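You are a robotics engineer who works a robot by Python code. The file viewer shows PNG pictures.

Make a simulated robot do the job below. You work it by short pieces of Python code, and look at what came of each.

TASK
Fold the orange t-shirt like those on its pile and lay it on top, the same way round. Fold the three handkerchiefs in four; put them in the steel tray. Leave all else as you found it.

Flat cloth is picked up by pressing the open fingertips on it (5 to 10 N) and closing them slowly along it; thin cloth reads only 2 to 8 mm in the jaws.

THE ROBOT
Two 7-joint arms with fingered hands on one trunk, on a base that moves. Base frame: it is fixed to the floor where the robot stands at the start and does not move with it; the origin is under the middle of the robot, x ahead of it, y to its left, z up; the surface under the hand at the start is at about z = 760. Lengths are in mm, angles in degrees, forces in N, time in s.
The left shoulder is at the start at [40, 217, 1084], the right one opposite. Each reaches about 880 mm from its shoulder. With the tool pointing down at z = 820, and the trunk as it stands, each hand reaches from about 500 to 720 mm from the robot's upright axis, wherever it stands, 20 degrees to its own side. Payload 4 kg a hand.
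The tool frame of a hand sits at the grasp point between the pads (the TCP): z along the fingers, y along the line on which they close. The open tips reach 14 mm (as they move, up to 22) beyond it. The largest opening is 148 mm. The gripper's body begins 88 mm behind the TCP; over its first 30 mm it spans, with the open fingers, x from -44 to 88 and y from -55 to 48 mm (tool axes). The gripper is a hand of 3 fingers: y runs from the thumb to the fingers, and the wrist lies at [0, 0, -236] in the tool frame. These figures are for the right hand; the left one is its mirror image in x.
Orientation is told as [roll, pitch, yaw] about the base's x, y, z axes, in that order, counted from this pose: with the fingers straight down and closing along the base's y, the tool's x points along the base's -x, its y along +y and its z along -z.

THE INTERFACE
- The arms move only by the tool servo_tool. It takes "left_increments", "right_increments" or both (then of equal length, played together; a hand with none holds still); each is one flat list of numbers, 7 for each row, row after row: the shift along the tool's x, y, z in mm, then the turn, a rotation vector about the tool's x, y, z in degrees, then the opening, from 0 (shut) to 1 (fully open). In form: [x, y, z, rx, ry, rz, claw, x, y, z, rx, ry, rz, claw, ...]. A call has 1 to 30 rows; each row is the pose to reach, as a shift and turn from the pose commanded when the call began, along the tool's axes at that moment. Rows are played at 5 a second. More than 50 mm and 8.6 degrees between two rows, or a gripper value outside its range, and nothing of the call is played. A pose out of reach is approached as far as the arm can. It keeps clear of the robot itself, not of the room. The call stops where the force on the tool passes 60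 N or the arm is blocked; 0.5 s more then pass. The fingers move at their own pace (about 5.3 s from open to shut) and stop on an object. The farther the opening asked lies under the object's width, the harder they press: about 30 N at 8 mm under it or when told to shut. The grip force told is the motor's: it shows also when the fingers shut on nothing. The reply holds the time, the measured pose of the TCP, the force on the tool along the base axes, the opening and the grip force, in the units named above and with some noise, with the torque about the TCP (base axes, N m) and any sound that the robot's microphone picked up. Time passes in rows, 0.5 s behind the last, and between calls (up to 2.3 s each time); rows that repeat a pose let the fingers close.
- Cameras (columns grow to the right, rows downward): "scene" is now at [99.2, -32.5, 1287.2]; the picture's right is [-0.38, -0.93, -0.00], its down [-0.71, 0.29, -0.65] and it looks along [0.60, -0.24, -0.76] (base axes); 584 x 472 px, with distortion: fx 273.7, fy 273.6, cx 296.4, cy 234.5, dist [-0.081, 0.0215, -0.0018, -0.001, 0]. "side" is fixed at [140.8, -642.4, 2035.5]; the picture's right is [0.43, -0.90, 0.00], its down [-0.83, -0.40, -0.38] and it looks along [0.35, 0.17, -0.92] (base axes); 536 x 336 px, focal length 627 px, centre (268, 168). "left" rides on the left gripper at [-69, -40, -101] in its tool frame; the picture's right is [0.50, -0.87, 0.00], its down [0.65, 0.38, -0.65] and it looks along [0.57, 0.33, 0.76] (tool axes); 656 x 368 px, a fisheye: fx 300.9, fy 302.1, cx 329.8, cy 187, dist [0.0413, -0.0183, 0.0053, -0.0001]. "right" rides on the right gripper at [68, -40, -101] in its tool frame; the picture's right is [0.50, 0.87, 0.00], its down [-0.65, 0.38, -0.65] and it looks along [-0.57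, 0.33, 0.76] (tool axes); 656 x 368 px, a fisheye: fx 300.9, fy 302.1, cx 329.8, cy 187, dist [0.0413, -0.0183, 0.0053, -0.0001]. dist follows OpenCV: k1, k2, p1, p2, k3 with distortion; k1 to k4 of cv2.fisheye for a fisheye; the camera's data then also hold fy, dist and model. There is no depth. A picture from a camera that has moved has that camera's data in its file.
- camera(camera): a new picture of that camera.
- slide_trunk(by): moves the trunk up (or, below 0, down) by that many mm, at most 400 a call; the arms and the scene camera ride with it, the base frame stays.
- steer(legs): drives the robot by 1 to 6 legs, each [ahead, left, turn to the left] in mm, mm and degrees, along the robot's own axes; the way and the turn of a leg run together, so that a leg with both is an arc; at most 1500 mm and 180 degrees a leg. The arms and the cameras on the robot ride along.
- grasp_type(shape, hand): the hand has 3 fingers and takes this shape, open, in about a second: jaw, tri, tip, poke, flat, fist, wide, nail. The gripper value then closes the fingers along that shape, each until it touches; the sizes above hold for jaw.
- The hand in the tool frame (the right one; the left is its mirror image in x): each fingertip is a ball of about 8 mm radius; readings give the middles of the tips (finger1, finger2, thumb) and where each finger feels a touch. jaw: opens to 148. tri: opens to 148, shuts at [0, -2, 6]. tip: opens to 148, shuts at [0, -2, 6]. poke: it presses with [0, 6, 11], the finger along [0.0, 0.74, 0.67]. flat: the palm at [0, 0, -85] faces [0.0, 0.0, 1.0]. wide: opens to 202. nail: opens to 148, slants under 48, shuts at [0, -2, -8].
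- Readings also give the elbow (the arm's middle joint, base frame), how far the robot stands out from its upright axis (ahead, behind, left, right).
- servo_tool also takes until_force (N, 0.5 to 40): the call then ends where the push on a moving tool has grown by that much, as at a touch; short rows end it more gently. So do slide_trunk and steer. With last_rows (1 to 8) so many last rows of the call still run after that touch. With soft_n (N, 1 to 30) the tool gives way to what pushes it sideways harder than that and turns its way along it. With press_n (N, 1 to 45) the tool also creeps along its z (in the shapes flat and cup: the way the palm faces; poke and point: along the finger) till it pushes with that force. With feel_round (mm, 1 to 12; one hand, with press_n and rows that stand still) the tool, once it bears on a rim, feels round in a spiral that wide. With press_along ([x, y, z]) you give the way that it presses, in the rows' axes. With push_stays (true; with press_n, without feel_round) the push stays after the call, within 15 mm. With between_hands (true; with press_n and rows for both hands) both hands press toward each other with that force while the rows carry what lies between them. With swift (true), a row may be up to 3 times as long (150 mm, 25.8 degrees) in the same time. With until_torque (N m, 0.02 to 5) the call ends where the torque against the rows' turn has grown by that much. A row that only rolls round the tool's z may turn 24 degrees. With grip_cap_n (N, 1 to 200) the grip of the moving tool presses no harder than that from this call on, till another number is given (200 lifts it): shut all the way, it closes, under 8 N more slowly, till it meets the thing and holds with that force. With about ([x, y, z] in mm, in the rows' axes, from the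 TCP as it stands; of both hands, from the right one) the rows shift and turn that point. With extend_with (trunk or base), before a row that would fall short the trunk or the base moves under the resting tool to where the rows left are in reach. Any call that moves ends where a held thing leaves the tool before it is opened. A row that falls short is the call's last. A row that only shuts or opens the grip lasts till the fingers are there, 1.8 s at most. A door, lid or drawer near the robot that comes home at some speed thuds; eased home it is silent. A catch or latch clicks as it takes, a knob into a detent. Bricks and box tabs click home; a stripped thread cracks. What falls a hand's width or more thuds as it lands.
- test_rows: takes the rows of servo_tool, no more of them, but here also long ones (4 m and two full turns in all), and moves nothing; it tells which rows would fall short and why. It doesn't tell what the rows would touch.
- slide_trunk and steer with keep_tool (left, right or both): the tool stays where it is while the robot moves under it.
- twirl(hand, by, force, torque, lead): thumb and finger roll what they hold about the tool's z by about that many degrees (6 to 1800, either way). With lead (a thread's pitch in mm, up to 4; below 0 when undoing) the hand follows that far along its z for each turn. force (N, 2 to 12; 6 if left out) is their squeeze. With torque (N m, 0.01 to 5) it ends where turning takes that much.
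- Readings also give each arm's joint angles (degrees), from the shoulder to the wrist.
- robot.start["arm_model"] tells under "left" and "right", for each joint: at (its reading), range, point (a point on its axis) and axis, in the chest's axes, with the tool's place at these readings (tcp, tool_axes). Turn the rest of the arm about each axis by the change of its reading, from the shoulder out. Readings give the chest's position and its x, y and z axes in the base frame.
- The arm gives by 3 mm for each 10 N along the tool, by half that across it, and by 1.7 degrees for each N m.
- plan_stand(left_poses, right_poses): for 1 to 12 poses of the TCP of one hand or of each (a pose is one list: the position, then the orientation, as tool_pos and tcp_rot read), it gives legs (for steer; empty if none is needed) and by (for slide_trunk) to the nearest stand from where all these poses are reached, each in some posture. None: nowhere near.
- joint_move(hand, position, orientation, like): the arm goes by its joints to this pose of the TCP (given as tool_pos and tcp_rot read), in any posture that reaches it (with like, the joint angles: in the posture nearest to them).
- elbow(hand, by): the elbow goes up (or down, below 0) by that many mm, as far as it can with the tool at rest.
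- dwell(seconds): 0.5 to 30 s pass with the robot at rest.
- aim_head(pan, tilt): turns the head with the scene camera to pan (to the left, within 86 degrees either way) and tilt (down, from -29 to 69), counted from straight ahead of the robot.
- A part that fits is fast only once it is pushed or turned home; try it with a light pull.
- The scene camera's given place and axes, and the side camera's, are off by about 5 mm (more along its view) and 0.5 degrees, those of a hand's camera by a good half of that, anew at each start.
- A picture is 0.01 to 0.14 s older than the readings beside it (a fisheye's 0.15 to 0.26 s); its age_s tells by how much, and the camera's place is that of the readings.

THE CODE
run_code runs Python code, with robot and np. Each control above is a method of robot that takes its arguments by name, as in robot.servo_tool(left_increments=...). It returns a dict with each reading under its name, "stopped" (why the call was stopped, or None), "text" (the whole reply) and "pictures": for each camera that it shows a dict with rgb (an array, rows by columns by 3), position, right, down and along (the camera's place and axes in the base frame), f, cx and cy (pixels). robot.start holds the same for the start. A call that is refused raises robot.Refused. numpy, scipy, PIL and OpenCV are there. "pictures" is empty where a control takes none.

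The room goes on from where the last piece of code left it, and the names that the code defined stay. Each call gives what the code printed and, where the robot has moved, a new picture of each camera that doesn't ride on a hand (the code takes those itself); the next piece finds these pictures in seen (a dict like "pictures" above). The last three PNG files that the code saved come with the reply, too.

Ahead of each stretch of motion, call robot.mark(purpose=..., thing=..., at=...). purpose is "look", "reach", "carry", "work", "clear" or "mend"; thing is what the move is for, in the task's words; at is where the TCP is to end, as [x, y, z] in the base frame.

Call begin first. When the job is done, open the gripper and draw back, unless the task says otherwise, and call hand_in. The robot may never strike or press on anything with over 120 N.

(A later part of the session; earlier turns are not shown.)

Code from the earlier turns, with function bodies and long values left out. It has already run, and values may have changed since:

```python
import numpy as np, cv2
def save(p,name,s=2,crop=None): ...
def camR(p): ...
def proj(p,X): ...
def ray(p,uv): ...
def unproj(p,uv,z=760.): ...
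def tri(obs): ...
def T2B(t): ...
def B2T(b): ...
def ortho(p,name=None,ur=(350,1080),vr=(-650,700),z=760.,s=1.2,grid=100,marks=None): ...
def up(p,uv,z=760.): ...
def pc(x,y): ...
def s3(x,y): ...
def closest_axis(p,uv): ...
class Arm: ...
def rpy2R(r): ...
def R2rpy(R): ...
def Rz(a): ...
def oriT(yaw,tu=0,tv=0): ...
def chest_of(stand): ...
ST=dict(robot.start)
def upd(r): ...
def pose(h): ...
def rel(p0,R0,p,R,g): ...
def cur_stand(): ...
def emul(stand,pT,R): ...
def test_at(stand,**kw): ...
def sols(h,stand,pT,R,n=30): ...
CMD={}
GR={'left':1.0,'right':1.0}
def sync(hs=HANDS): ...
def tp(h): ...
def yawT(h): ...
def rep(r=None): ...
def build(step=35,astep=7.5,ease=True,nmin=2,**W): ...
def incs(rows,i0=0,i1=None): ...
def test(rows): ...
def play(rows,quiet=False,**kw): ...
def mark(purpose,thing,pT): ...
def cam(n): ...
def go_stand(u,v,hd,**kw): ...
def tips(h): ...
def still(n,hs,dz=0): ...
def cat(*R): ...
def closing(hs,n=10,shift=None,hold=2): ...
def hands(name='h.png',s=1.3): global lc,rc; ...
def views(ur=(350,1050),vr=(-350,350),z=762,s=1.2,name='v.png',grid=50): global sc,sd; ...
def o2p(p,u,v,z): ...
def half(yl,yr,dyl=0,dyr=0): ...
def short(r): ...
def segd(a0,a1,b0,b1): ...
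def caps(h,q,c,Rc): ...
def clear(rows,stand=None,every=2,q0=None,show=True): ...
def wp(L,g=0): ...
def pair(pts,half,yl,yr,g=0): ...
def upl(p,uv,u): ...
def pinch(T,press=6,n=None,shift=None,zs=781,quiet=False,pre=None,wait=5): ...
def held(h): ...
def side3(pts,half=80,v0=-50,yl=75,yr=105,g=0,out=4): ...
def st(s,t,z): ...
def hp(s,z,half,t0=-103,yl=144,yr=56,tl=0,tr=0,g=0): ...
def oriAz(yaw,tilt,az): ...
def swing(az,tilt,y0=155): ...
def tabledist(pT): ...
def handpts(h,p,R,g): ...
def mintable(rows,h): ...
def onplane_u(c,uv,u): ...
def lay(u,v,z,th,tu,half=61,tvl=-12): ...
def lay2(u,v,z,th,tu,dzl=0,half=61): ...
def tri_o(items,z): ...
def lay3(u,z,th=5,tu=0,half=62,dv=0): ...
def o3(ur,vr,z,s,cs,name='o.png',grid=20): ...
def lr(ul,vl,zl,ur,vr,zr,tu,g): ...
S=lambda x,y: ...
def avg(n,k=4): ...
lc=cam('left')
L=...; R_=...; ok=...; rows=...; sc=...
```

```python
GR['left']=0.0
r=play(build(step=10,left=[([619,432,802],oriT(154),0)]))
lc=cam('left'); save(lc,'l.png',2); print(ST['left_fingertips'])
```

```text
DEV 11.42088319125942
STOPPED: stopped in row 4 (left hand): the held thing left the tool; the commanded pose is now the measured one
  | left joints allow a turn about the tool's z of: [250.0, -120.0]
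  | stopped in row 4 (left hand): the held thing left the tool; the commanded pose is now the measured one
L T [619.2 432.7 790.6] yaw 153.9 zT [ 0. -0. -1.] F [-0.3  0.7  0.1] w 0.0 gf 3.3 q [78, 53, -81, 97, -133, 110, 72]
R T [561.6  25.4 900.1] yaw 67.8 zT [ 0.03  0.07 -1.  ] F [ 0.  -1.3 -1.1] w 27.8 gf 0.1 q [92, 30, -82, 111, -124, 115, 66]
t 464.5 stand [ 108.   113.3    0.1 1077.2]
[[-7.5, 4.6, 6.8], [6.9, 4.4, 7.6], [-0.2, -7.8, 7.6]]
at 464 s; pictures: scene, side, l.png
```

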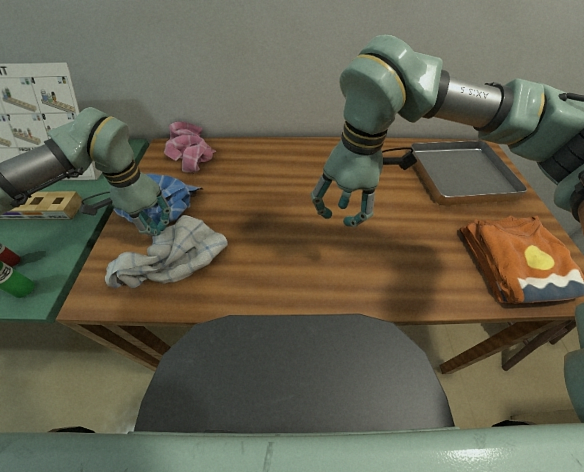

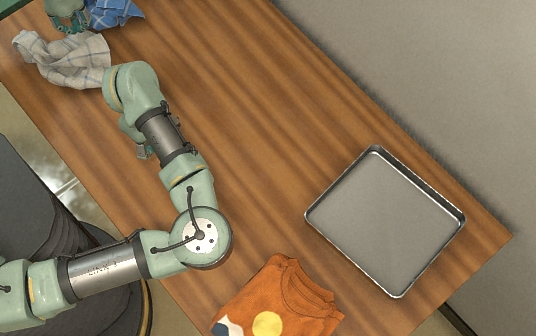

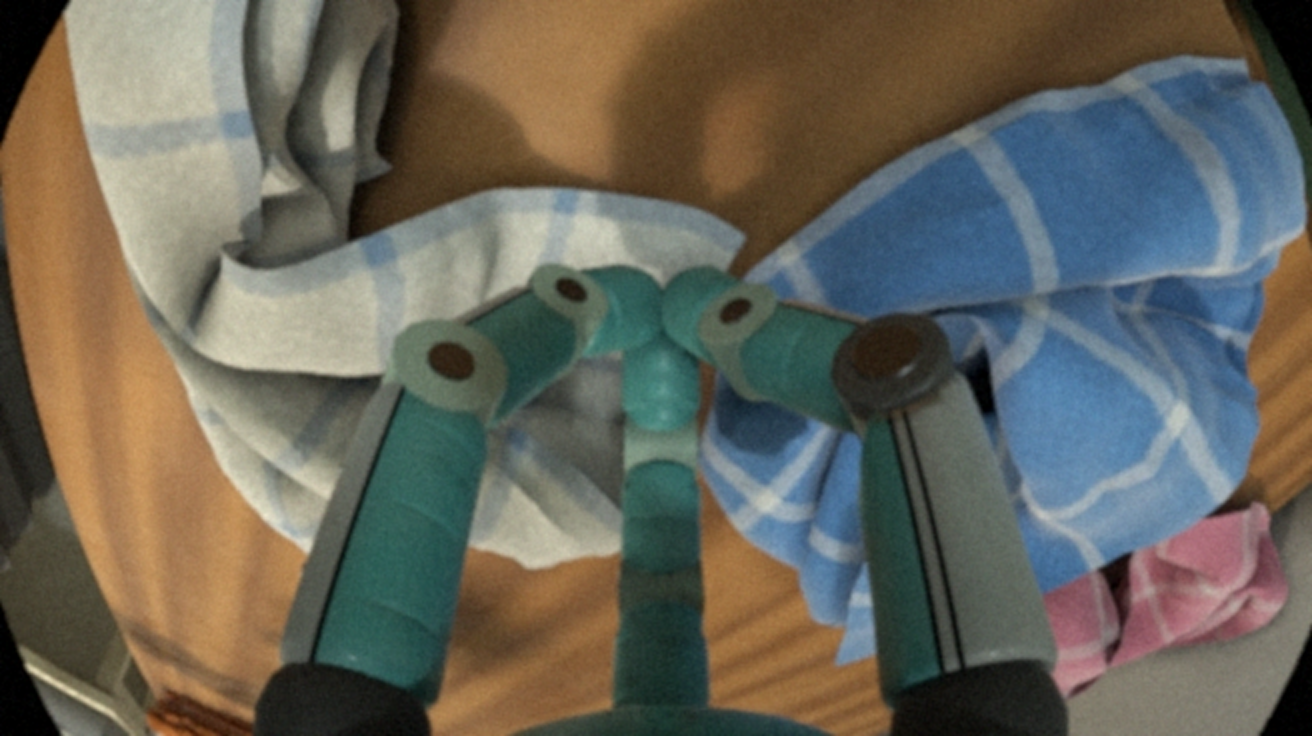

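```python
c=up(lc,(744/2,236/2),762)[0]; e2=up(lc,(565/2,188/2),766)[0]; print(c,e2)
a1=np.degrees(np.arctan2(e2[1]-c[1],e2[0]-c[0]))%360; print('edge dir',a1)
def dirv(a): return np.array([np.cos(np.radians(a)),np.sin(np.radians(a))])
ab=a1+38; g=0.255; rr=8+74*g
ctr=c[:2]+6*dirv(a1+45)+rr*dirv(ab); yaw=ab-180+90
print(ctr,yaw,[ (ctr+rr*dirv(yaw+k)).round(0) for k in (-90,30,150)])
mark('mend','white handkerchief',(ctr[0],ctr[1],774))
r=pinch({'left':(ctr[0],ctr[1],yaw,780)},press=9,n=14,pre={'left':[([ctr[0],ctr[1]+2,797],oriT(yaw),0.2),([ctr[0],ctr[1],792],oriT(yaw),g)]})
print(held('left')); lc=cam('left'); save(lc,'l.png',2)
```

```text
[631. 453. 762.] [588. 441. 766.]
edge dir 195.59281093926634
[612.1060426  426.14759126] 143.59281093926634 [array([628., 448.]), array([585., 429.]), array([623., 402.])]
  | left_mean force: [0.1, 0.59, 8.41]
  | right_mean force: [-0.26, -1.14, -0.95]
  | left joints allow a turn about the tool's z of: [250.0, -130.0]
L T [612.8 425.3 772.2] yaw 143.6 zT [ 0. -0. -1.] F [1.2 0.4 8.7] w 15.7 gf 29.6 q [76, 53, -82, 98, -133, 106, 65]
R T [561.4  24.8 900.2] yaw 67.8 zT [ 0.03  0.08 -1.  ] F [ 0.6 -1.3 -0.9] w 27.8 gf 0.1 q [92, 30, -82, 111, -124, 115, 66]
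t 473.0 stand [ 108.   113.3    0.1 1077.2]
True
at 473 s; pictures: scene, side, l.png
```

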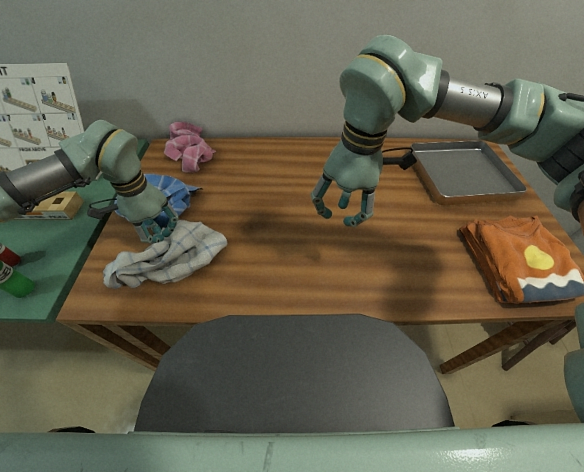

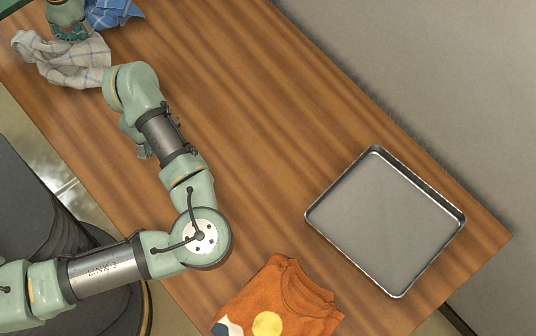

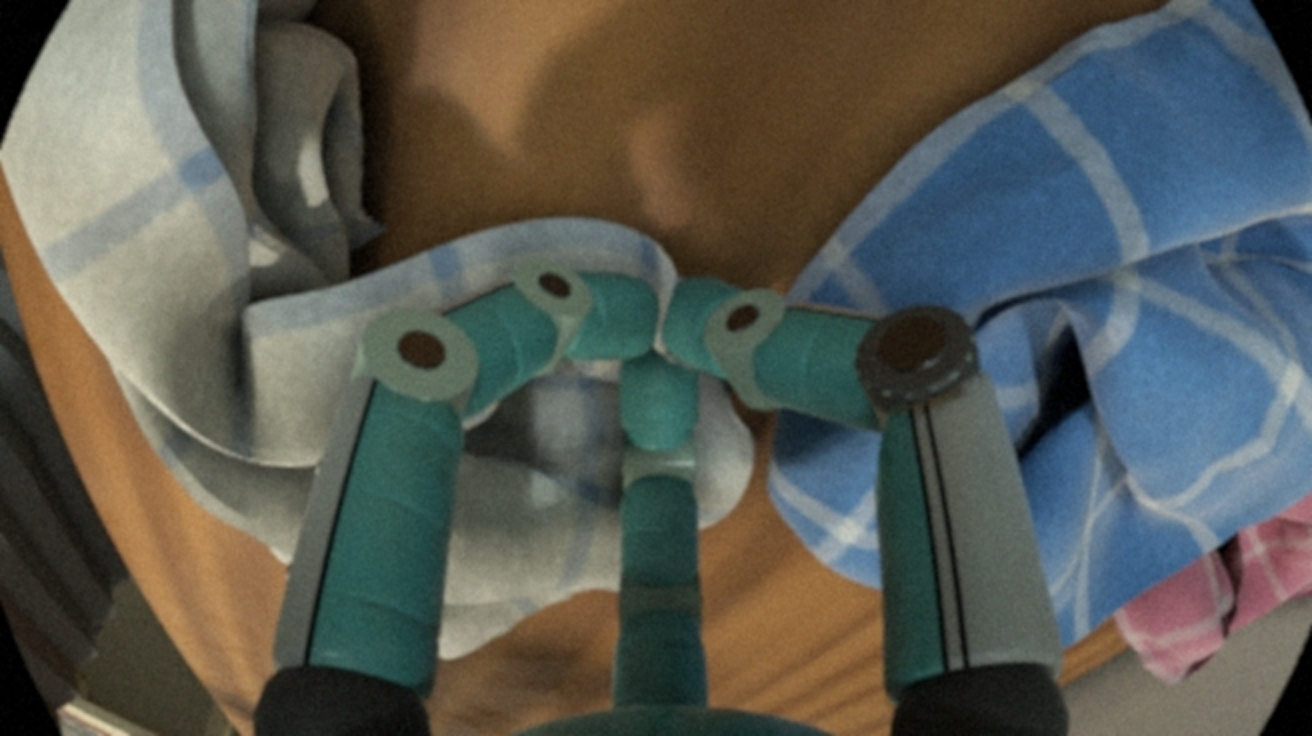

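```python
mark('work','white handkerchief',(630,215,1150))
L=[([608,418,830],oriT(142),0),([588,372,960],oriAz(136,15,-45),0),([605,290,1090],oriAz(128,35,-45),0),([630,215,1150],oriAz(120,48,-45),0)]
R_=[([563,20,900],oriT(67,3,6),0.2),([570,0,900],oriAz(62,18,70),0.24),([585,-10,895],oriAz(55,38,70),0.3),([590,-5,890],oriAz(50,52,70),0.34)]
rows=build(step=32,left=L,right=R_); ok=test(rows)
if ok:
    r=play(rows); print(held('left')); hands(s=1.4); sc=avg('scene',2); sd=cam('side'); save(sc,'s.png',4,(130,0,370,280))
```

```text
test 18 rows: every row is in reach
  | left joints allow a turn about the tool's z of: [250.0, -130.0]
  | right joints allow a turn about the tool's z of: [140.0, -250.0]
L T [ 629.3  215.6 1148.9] yaw 124.6 zT [ 0.52 -0.52 -0.67] F [ 0.7 -1.   0.3] w 15.4 gf 29.8 q [99, 41, -54, 111, -122, 101, 72]
R T [590.1  -5.1 890.1] yaw 57.3 zT [ 0.27  0.74 -0.62] F [-1.2 -2.4 -3.3] w 50.2 gf 0.1 q [54, 53, -49, 120, -110, 69, 76]
t 478.0 stand [ 108.   113.3    0.1 1077.2]
True
at 480 s; pictures: scene, side, h.png, s.png
```

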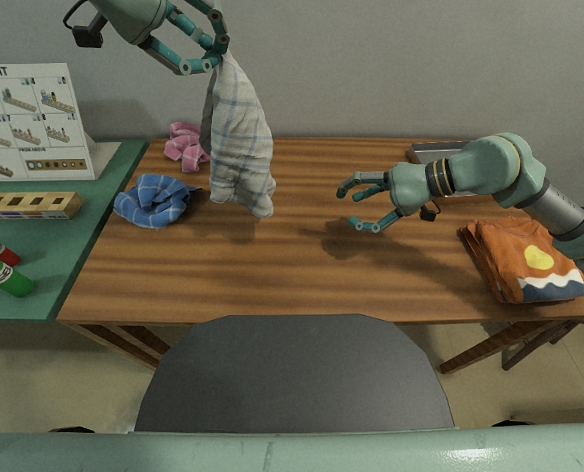

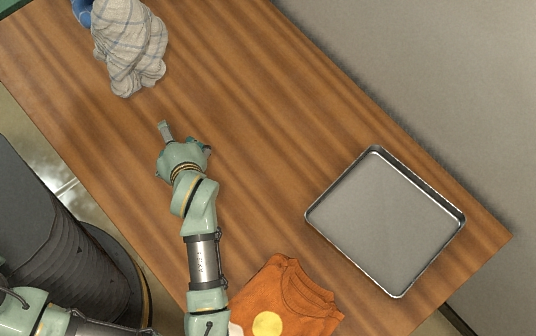

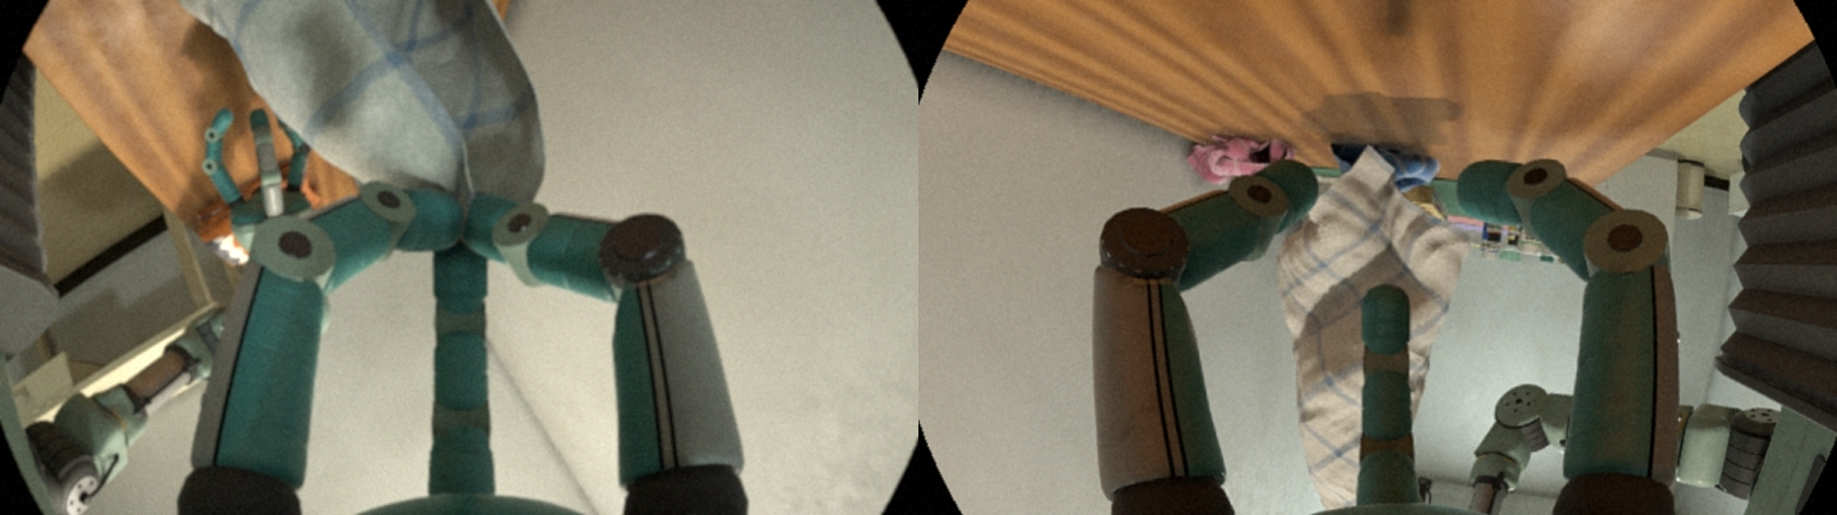

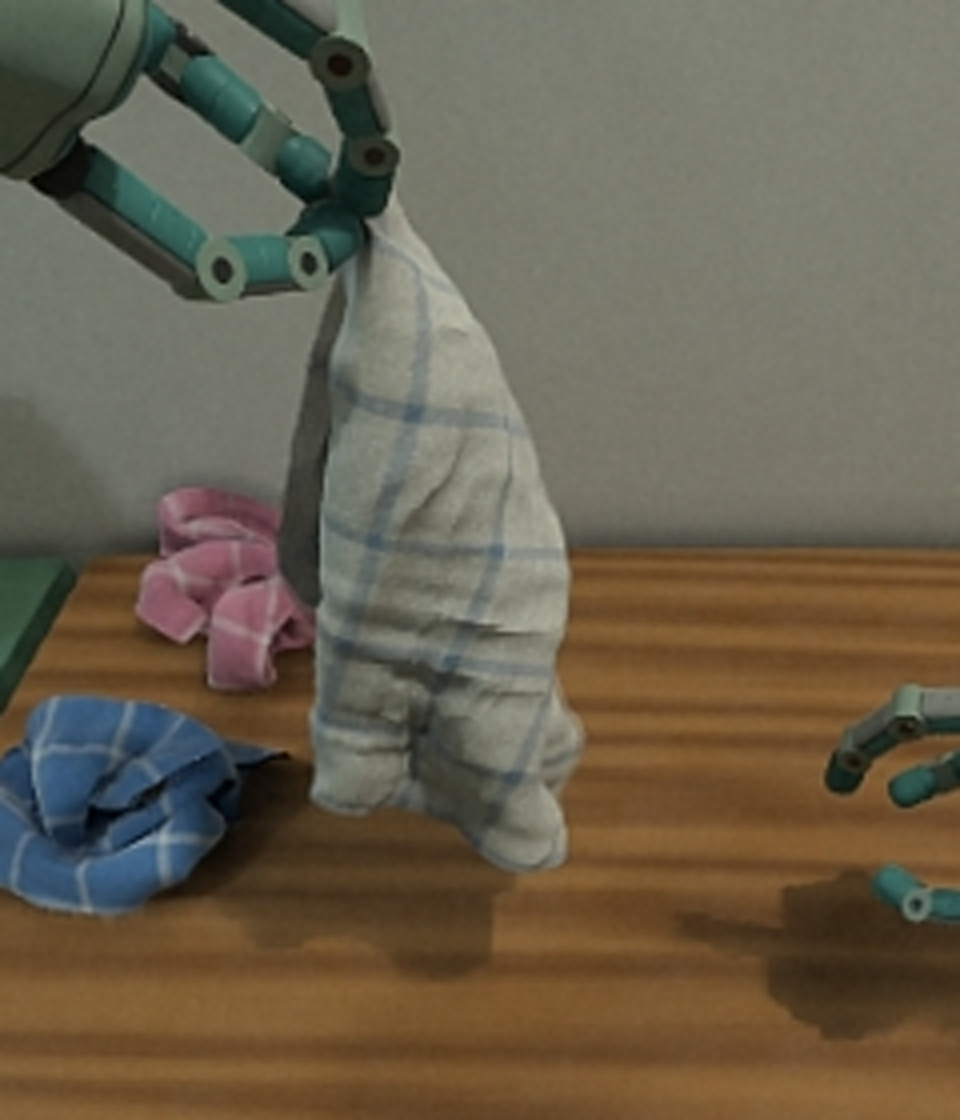

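```python
rc=avg('right',3); sd=avg('side',3); sc=avg('scene',3)
def crop(c,box,s,rot=False):
    from PIL import Image
    im=Image.fromarray(c['rgb']).crop(box); im=im.resize((int(im.width*s),int(im.height*s)),Image.BICUBIC)
    return np.array(im)
def side_by(ims,name):
    H=max(i.shape[0] for i in ims); save(np.hstack([np.pad(i,((0,H-i.shape[0]),(0,6),(0,0))) for i in ims]),name,1)
side_by([crop(sc,(190,110,290,230),6),crop(sd,(80,0,180,110),6),crop(rc,(240,90,420,290),3.5)],'s.png')
print(B2T(sc['position']).round(0),B2T(sd['position']).round(0),B2T(rc['position']).round(0))
```

```text
[ 214.  112. 1278.] [ 386. -532. 2036.] [ 560. -129.  891.]
at 482 s; pictures: s.png
```

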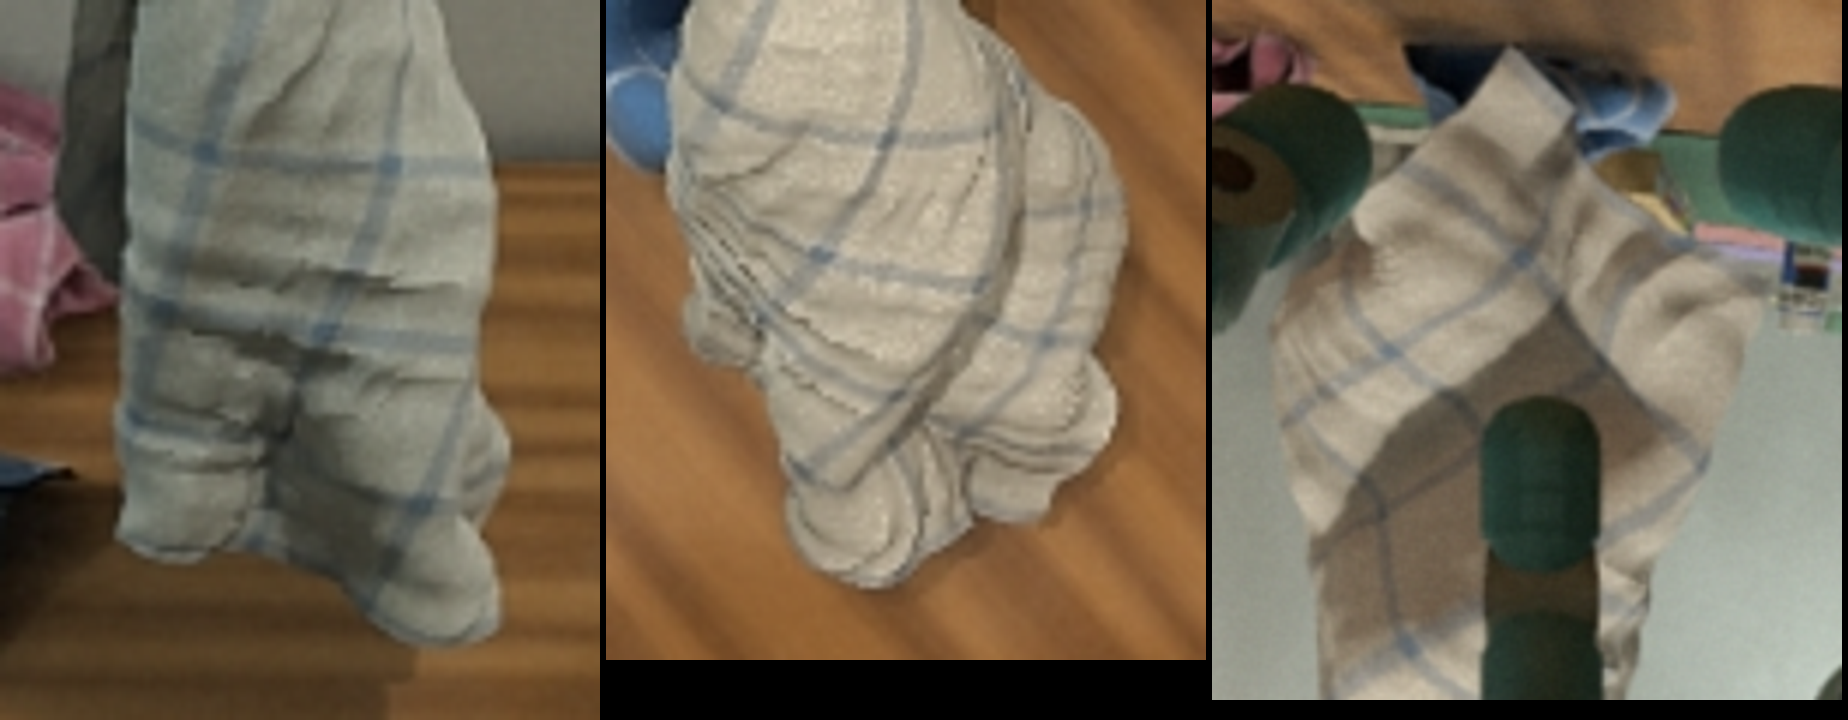

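```python
def T3(L):
    p,e=tri(L); return B2T(p).round(0),e
print('near corner',T3([(sc,(210,200)),(sd,(94,55))]))
print('low corner',T3([(rc,(325.7,103.4)),(sd,(152,86.7))]))
print('bulge',T3([(sc,(268,216)),(sd,(124,97))]),T3([(rc,(240+(1765-1212)/3.5,90+300/3.5)),(sd,(124,97))]))
for tl,azl in ((35,-30),(25,-30),(35,0)):
    L=[([645,205,1152],oriAz(170,42,-40),0),([660,190,1155],oriAz(240,tl,azl),0)]
    R_=[([560,-20,890],oriAz(47,58,60),0.36),([530,-20,890],oriAz(45,64,50),0.38)]
    rows=build(step=30,astep=7.5,left=L,right=R_); clear(rows); test(rows)
```

```text
near corner (array([589., 273., 896.]), [7.3, 7.3])
low corner (array([649., 167., 818.]), [1.4, 1.4])
bulge (array([583., 166., 858.]), [3.3, 3.3]) (array([571., 147., 884.]), [6.3, 6.3])
clearance (275, 0, 'palm', 'palm') ik err 3.2 {'left': [102, 25, -53, 96, -147, 131, 171], 'right': [29, 63, -38, 143, -143, 51, 103]}
test 18 rows: every row is in reach
clearance (275, 0, 'palm', 'palm') ik err 3.2 {'left': [107, 21, -60, 84, -143, 137, 163], 'right': [29, 63, -38, 143, -143, 51, 103]}
test 18 rows: every row is in reach
clearance (275, 0, 'palm', 'palm') ik err 3.2 {'left': [111, 20, -68, 95, -155, 139, 168], 'right': [29, 63, -38, 143, -143, 51, 103]}
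test 18 rows: every row is in reach
at 482 s; pictures: scene, side
```

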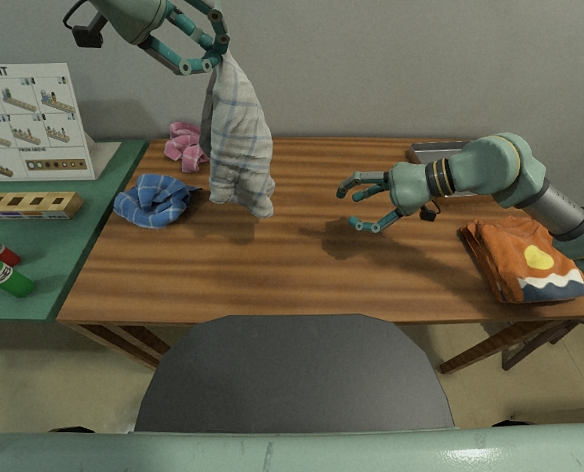

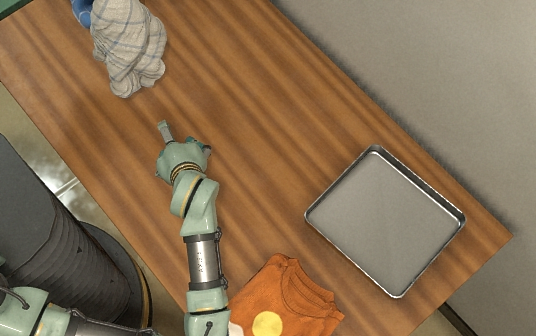

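```python
L=[([655,210,1150],oriAz(175,42,-35),0),([680,205,1150],oriAz(236,34,-20),0)]
R_=[([594,0,890],oriAz(52,57,65),0.36),([595,10,892],oriAz(55,62,58),0.38)]
rows=build(step=30,astep=7,left=L,right=R_); clear(rows); ok=test(rows)
if ok:
    mark('work','white handkerchief',(680,205,1150))
    r=play(rows); print(held('left')); rc=avg('right',3); sd=avg('side',3); sc=avg('scene',3)
    side_by([crop(sc,(180,40,320,230),4),crop(sd,(70,0,210,130),4.5),crop(rc,(220,60,440,300),3)],'s.png')
```

```text
clearance (264, 17, 'palm', 'palm') ik err 0.4 {'left': [104, 25, -58, 93, -150, 131, 163], 'right': [44, 53, -46, 127, -125, 54, 82]}
test 18 rows: every row is in reach
  | left joints allow a turn about the tool's z of: [350.0, -20.0]
  | right joints allow a turn about the tool's z of: [140.0, -330.0]
L T [ 680.1  205.2 1148.2] yaw -126.8 zT [ 0.52 -0.19 -0.83] F [-0.6 -0.6  1.8] w 15.2 gf 29.6 q [104, 25, -58, 94, -149, 132, 163]
R T [594.7   9.7 892.1] yaw 56.6 zT [ 0.47  0.75 -0.47] F [-0.7 -3.9 -3.1] w 55.7 gf 0.0 q [44, 53, -45, 128, -126, 55, 82]
t 485.7 stand [ 108.   113.3    0.1 1077.2]
True
at 487 s; pictures: scene, side, s.png
```

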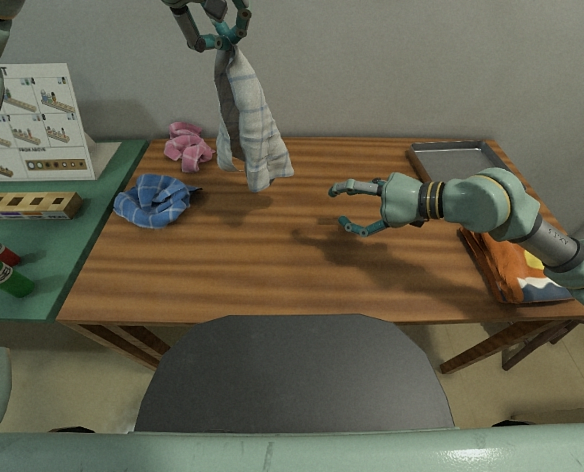

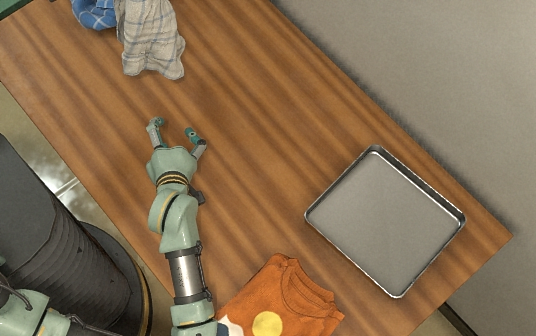

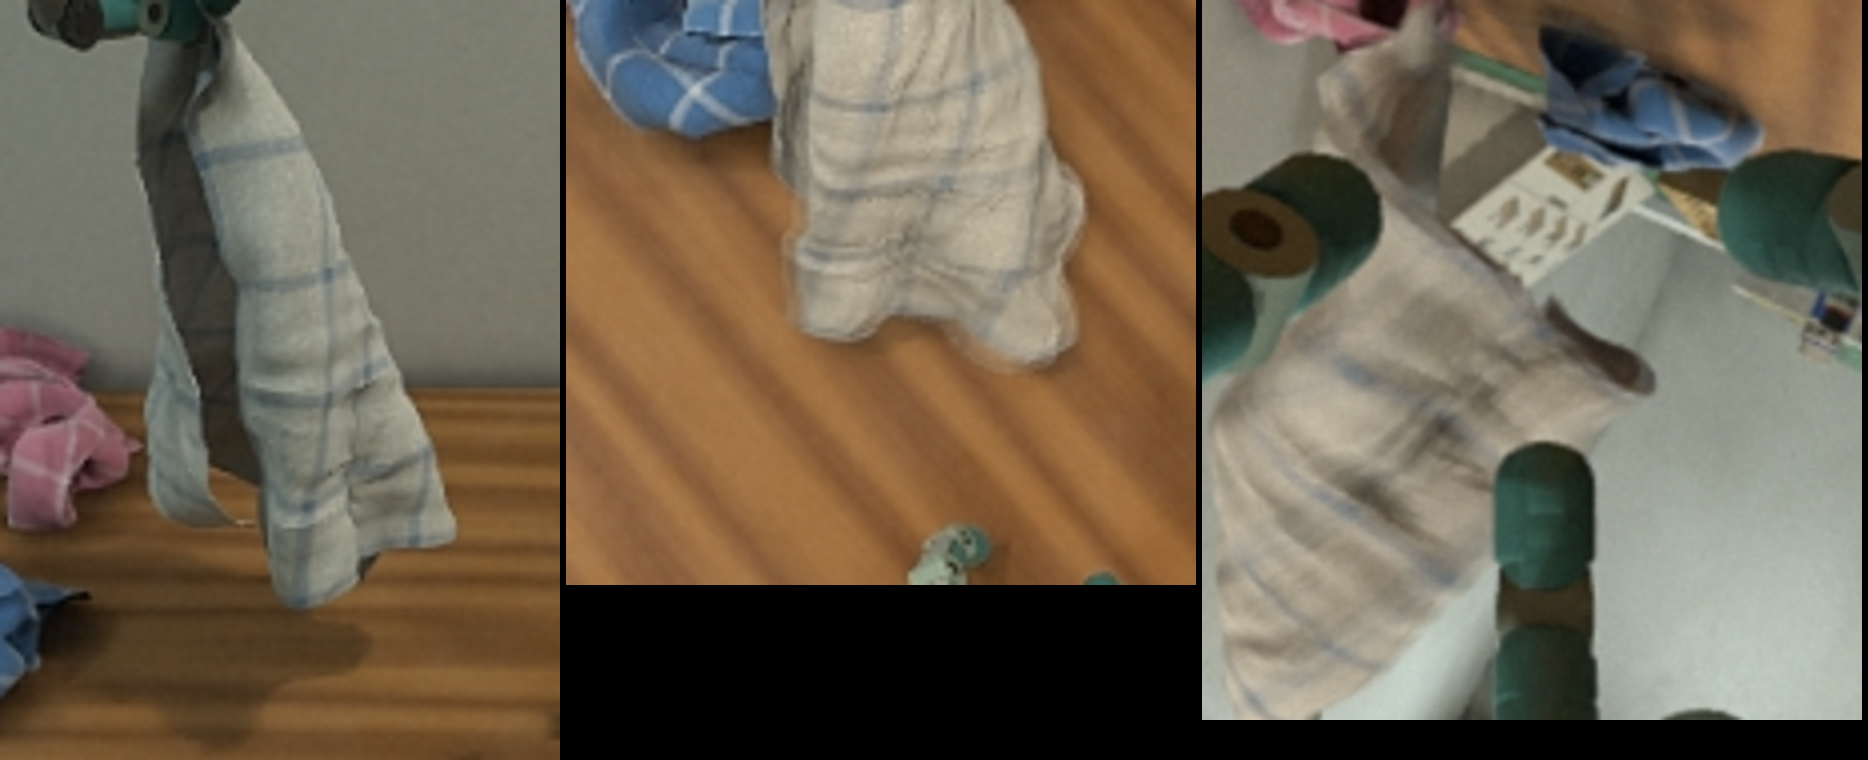

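```python
rc=avg('right',3); sd=avg('side',3); sc=avg('scene',3)
side_by([crop(sc,(200,120,310,210),6),crop(sd,(100,10,200,100),6),crop(rc,(280,90,400,240),4.5)],'s.png')
save(rc,'r.png',2)
```

```text
at 487 s; pictures: s.png, r.png
```

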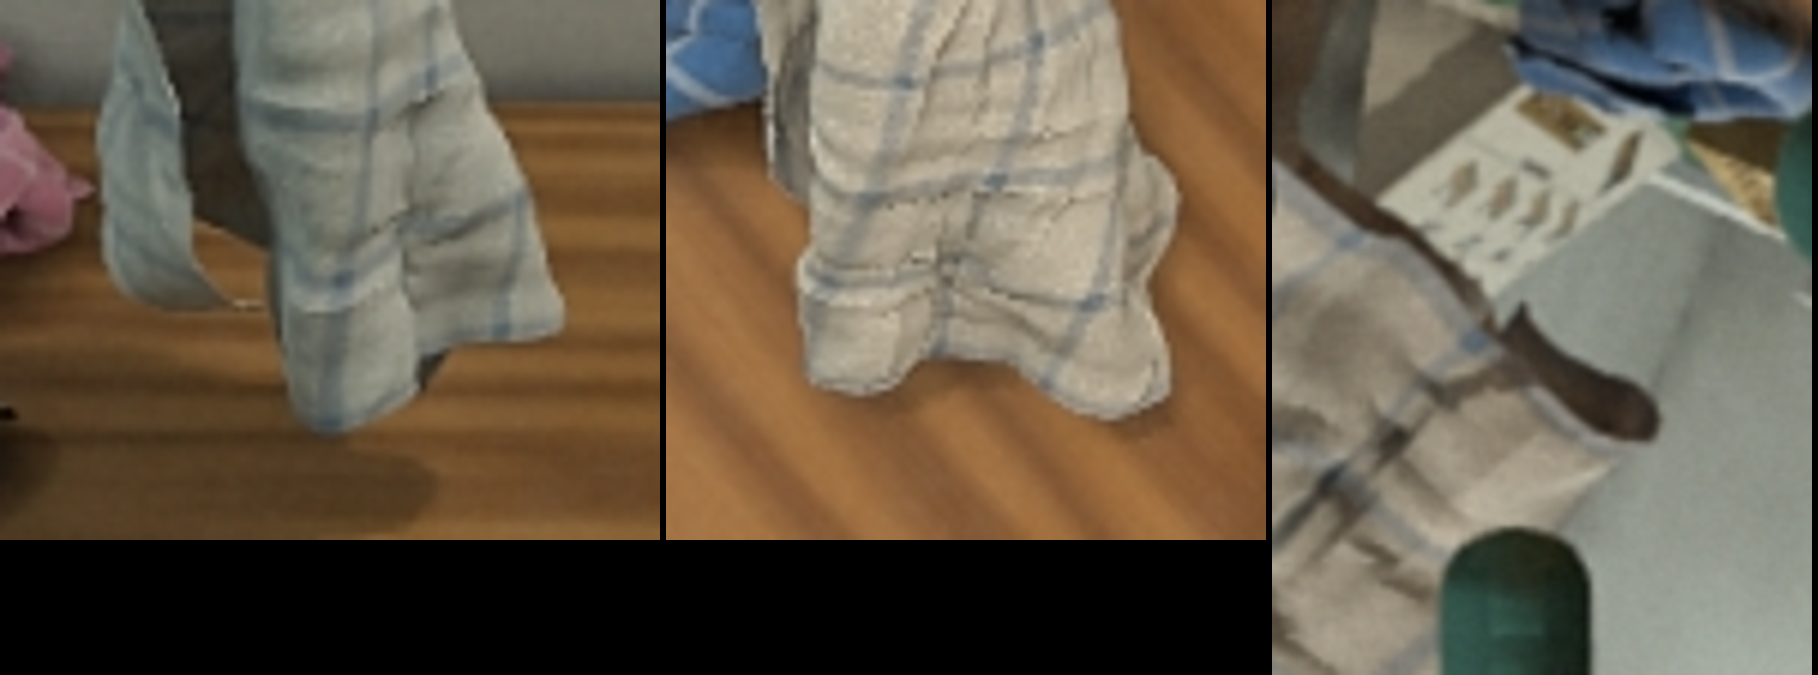

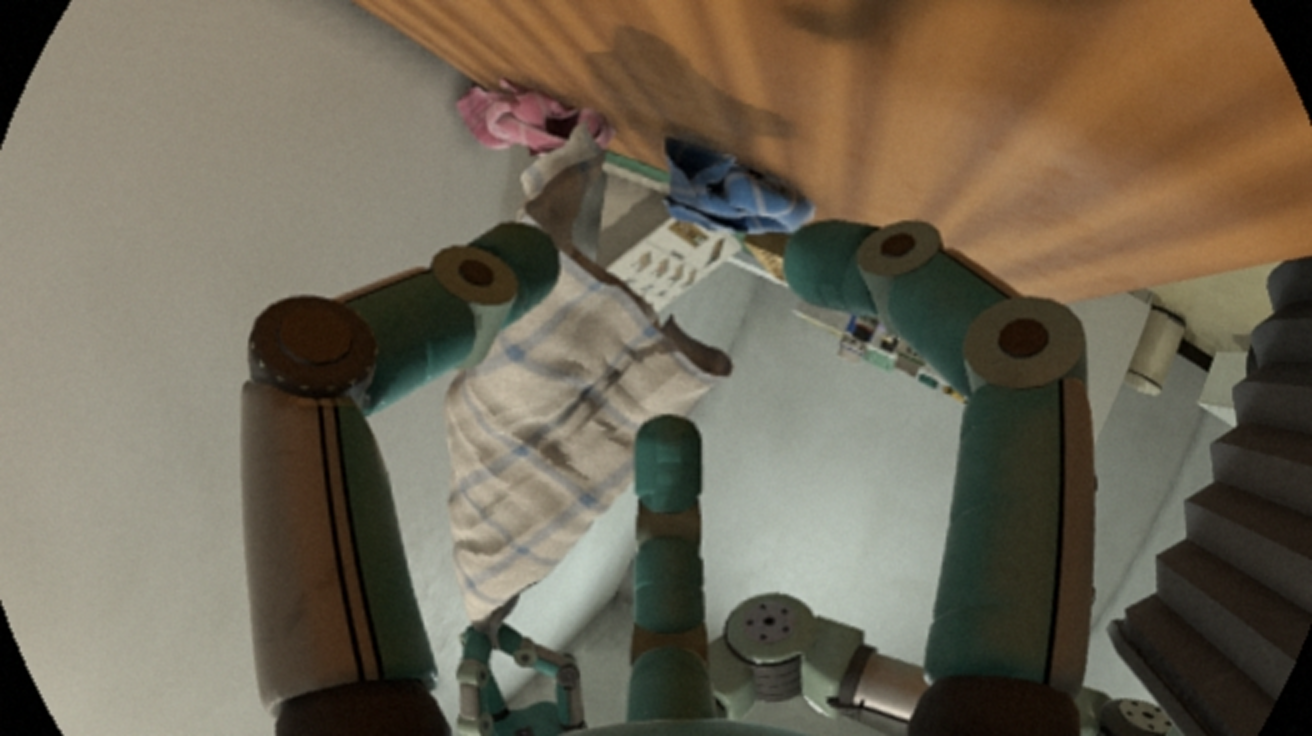

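```python
print('roll end',T3([(rc,(365.8,184.4)),(sc,(251.5,190.5))]),T3([(rc,(365.8,184.4)),(sd,(100+(815-666)/6,10+380/6))]))
print('stripe1 bottom',T3([(rc,(280+(1590-1272)/4.5,90+430/4.5)),(sc,(255,191))]))
print('stripe2 bottom',T3([(rc,(280+(1480-1272)/4.5,90+342/4.5)),(sd,(100+(938-666)/6,10+350/6))]),T3([(rc,(280+(1480-1272)/4.5,90+342/4.5)),(sc,(269.5,178))]))
print('stripe3 bottom',T3([(rc,(280+(1350-1272)/4.5,90+240/4.5)),(sc,(200+500/6,120+330/6))]),T3([(rc,(280+(1350-1272)/4.5,90+240/4.5)),(sd,(100+(1048-666)/6,10+385/6))]))
o=B2T(rc['position']); d=B2T(ray(rc,(335.6,157.3))).ravel(); d/=np.linalg.norm(d); print(o,d)
for s in range(270,400,20):
    q=o+s*d; print(s,q.round(0),np.ravel(proj(sc,T2B(q))).round(0),np.ravel(proj(sd,T2B(q))).round(0))
```

```text
roll end (array([607., 198., 910.]), [0.1, 0.1]) (array([606., 178., 908.]), [1.7, 1.7])
stripe1 bottom (array([614., 190., 911.]), [7.3, 7.3])
stripe2 bottom (array([645., 161., 906.]), [1.8, 1.8]) (array([645., 165., 907.]), [0.9, 0.9])
stripe3 bottom (array([670., 137., 896.]), [0.4, 0.4]) (array([669., 131., 896.]), [1.5, 1.5])
[ 560.77365912 -112.83174746  877.4       ] [0.27236836 0.96025376 0.06105896]
270 [634. 146. 894.] [279. 187.] [145.  79.]
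290 [640. 166. 895.] [269. 185.] [142.  72.]
310 [645. 185. 896.] [260. 183.] [139.  64.]
330 [651. 204. 898.] [251. 180.] [135.  56.]
350 [656. 223. 899.] [242. 178.] [132.  49.]
370 [662. 242. 900.] [233. 176.] [128.  41.]
390 [667. 262. 901.] [225. 174.] [125.  34.]
at 487 s; pictures: none, as the robot has not moved
```

```python
L=[([700,180,1140],oriAz(160,34,-25),0),([720,150,1125],oriAz(85,32,-28),0),([735,130,1112],oriAz(15,30,-30),0)]
R_=[([590,-30,895],oriAz(55,52,62),0.34),([580,-80,900],oriAz(55,42,62),0.3),([575,-110,905],oriAz(55,35,62),0.26)]
rows=build(step=30,astep=8.2,left=L,right=R_); clear(rows); ok=test(rows)
if ok:
    mark('work','white handkerchief',(735,130,1112))
    r=play(rows); print(held('left'))
```

```text
clearance (264, 4, 'palm', 'palm') ik err 0.5 {'left': [115, 17, -88, 73, -112, 95, -44], 'right': [65, 64, -54, 120, -112, 86, 62]}
test 29 rows: left hand would fall short: row 24, 25, 26, 27, 28, 29 (row 24: joint 5, 7 at its end (1 is at the shoulder); short by 3.0 mm and 156.0 degrees; another posture of the arm reaches the last pose; with extend_with the robot looks for a place from which the rows are in reach)
at 487 s; pictures: scene, side
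```

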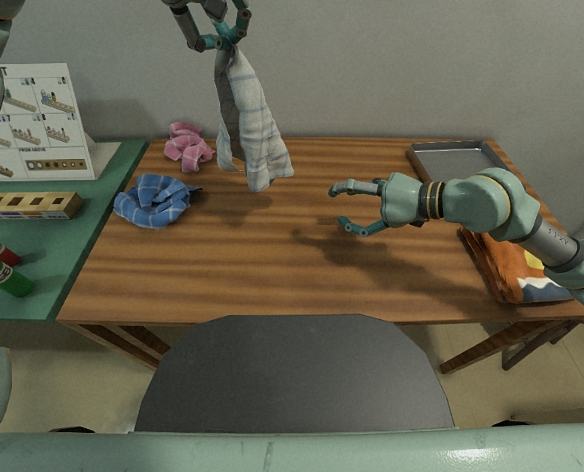

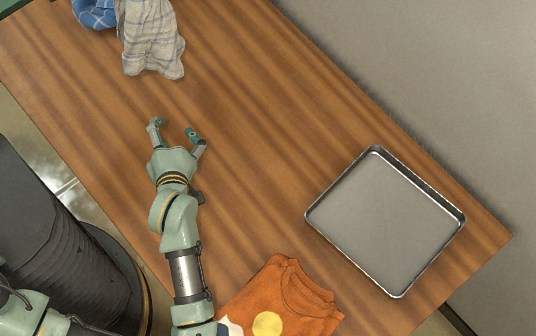

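```python
rc=avg('right',2); sd=avg('side',2); sc=avg('scene',2)
side_by([crop(sc,(220,50,360,240),4),crop(sd,(100,0,240,140),4.5),crop(rc,(200,100,420,340),3)],'s.png')
```

```text
at 487 s; pictures: s.png
```

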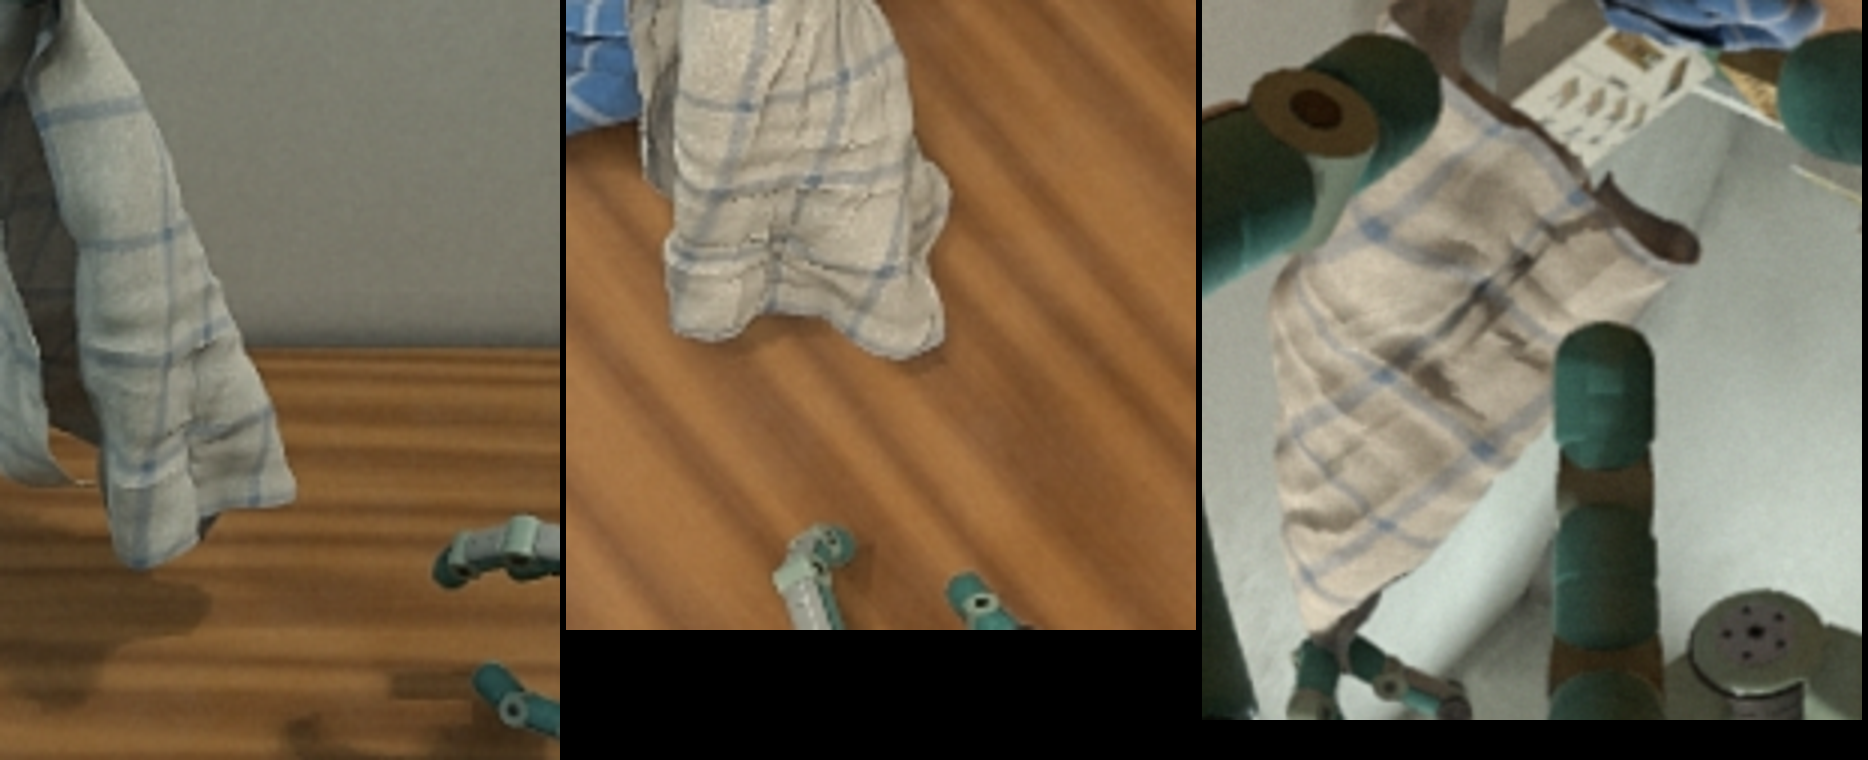

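```python
def incs(rows,i0=0,i1=None):
    out={}
    for h in rows:
        L=[]; prev=np.zeros(3)
        for r_ in rows[h][i0:i1]:
            x=np.array(rel(*CMD[h],*r_)); v=x[3:6]; n=np.linalg.norm(v)
            if n>1e-6:
                alt=v*(n-360)/n
                if np.linalg.norm(alt-prev)<np.linalg.norm(v-prev): v=alt
            prev=v.copy(); x[3:6]=v; L+=[float(a) for a in x]
        out[h+'_increments']=L
    return out
rows=build(step=30,astep=8.2,left=L,right=R_); ok=test(rows)
if ok:
    mark('work','white handkerchief',(735,130,1112))
    r=play(rows); print(held('left'))
```

```text
test 29 rows: every row is in reach
  | left joints allow a turn about the tool's z of: [130.0, -240.0]
  | right joints allow a turn about the tool's z of: [150.0, -230.0]
L T [ 734.6  129.7 1110.3] yaw 11.3 zT [ 0.43 -0.24 -0.87] F [-0.8 -0.1  1.2] w 14.0 gf 30.0 q [116, 17, -89, 74, -112, 94, -43]
R T [ 575.4 -110.4  904.3] yaw 56.3 zT [ 0.27  0.51 -0.82] F [-0.4 -2.4 -2.6] w 38.3 gf 0.1 q [65, 64, -52, 120, -112, 87, 62]
t 494.1 stand [ 108.   113.3    0.1 1077.2]
True
at 494 s; pictures: scene, side
```

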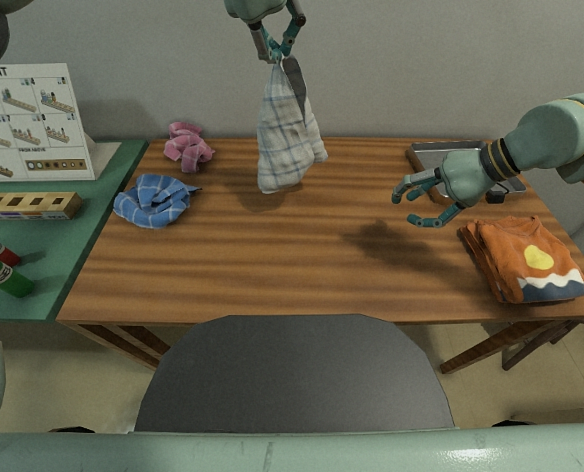

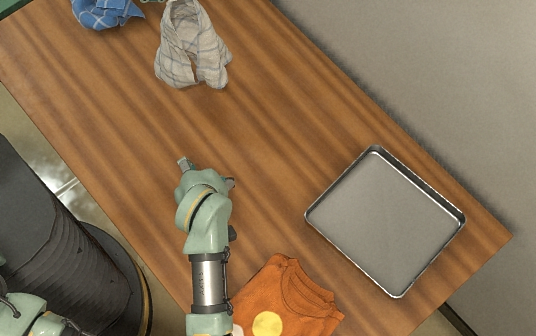

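```python
rc=avg('right',2); sd=avg('side',2); sc=avg('scene',2)
side_by([crop(sc,(235,40,345,210),4.5),crop(sd,(140,0,250,110),6),crop(rc,(230,180,420,368),3.5)],'s.png'); save(rc,'r.png',2)
```

```text
at 496 s; pictures: s.png, r.png
```

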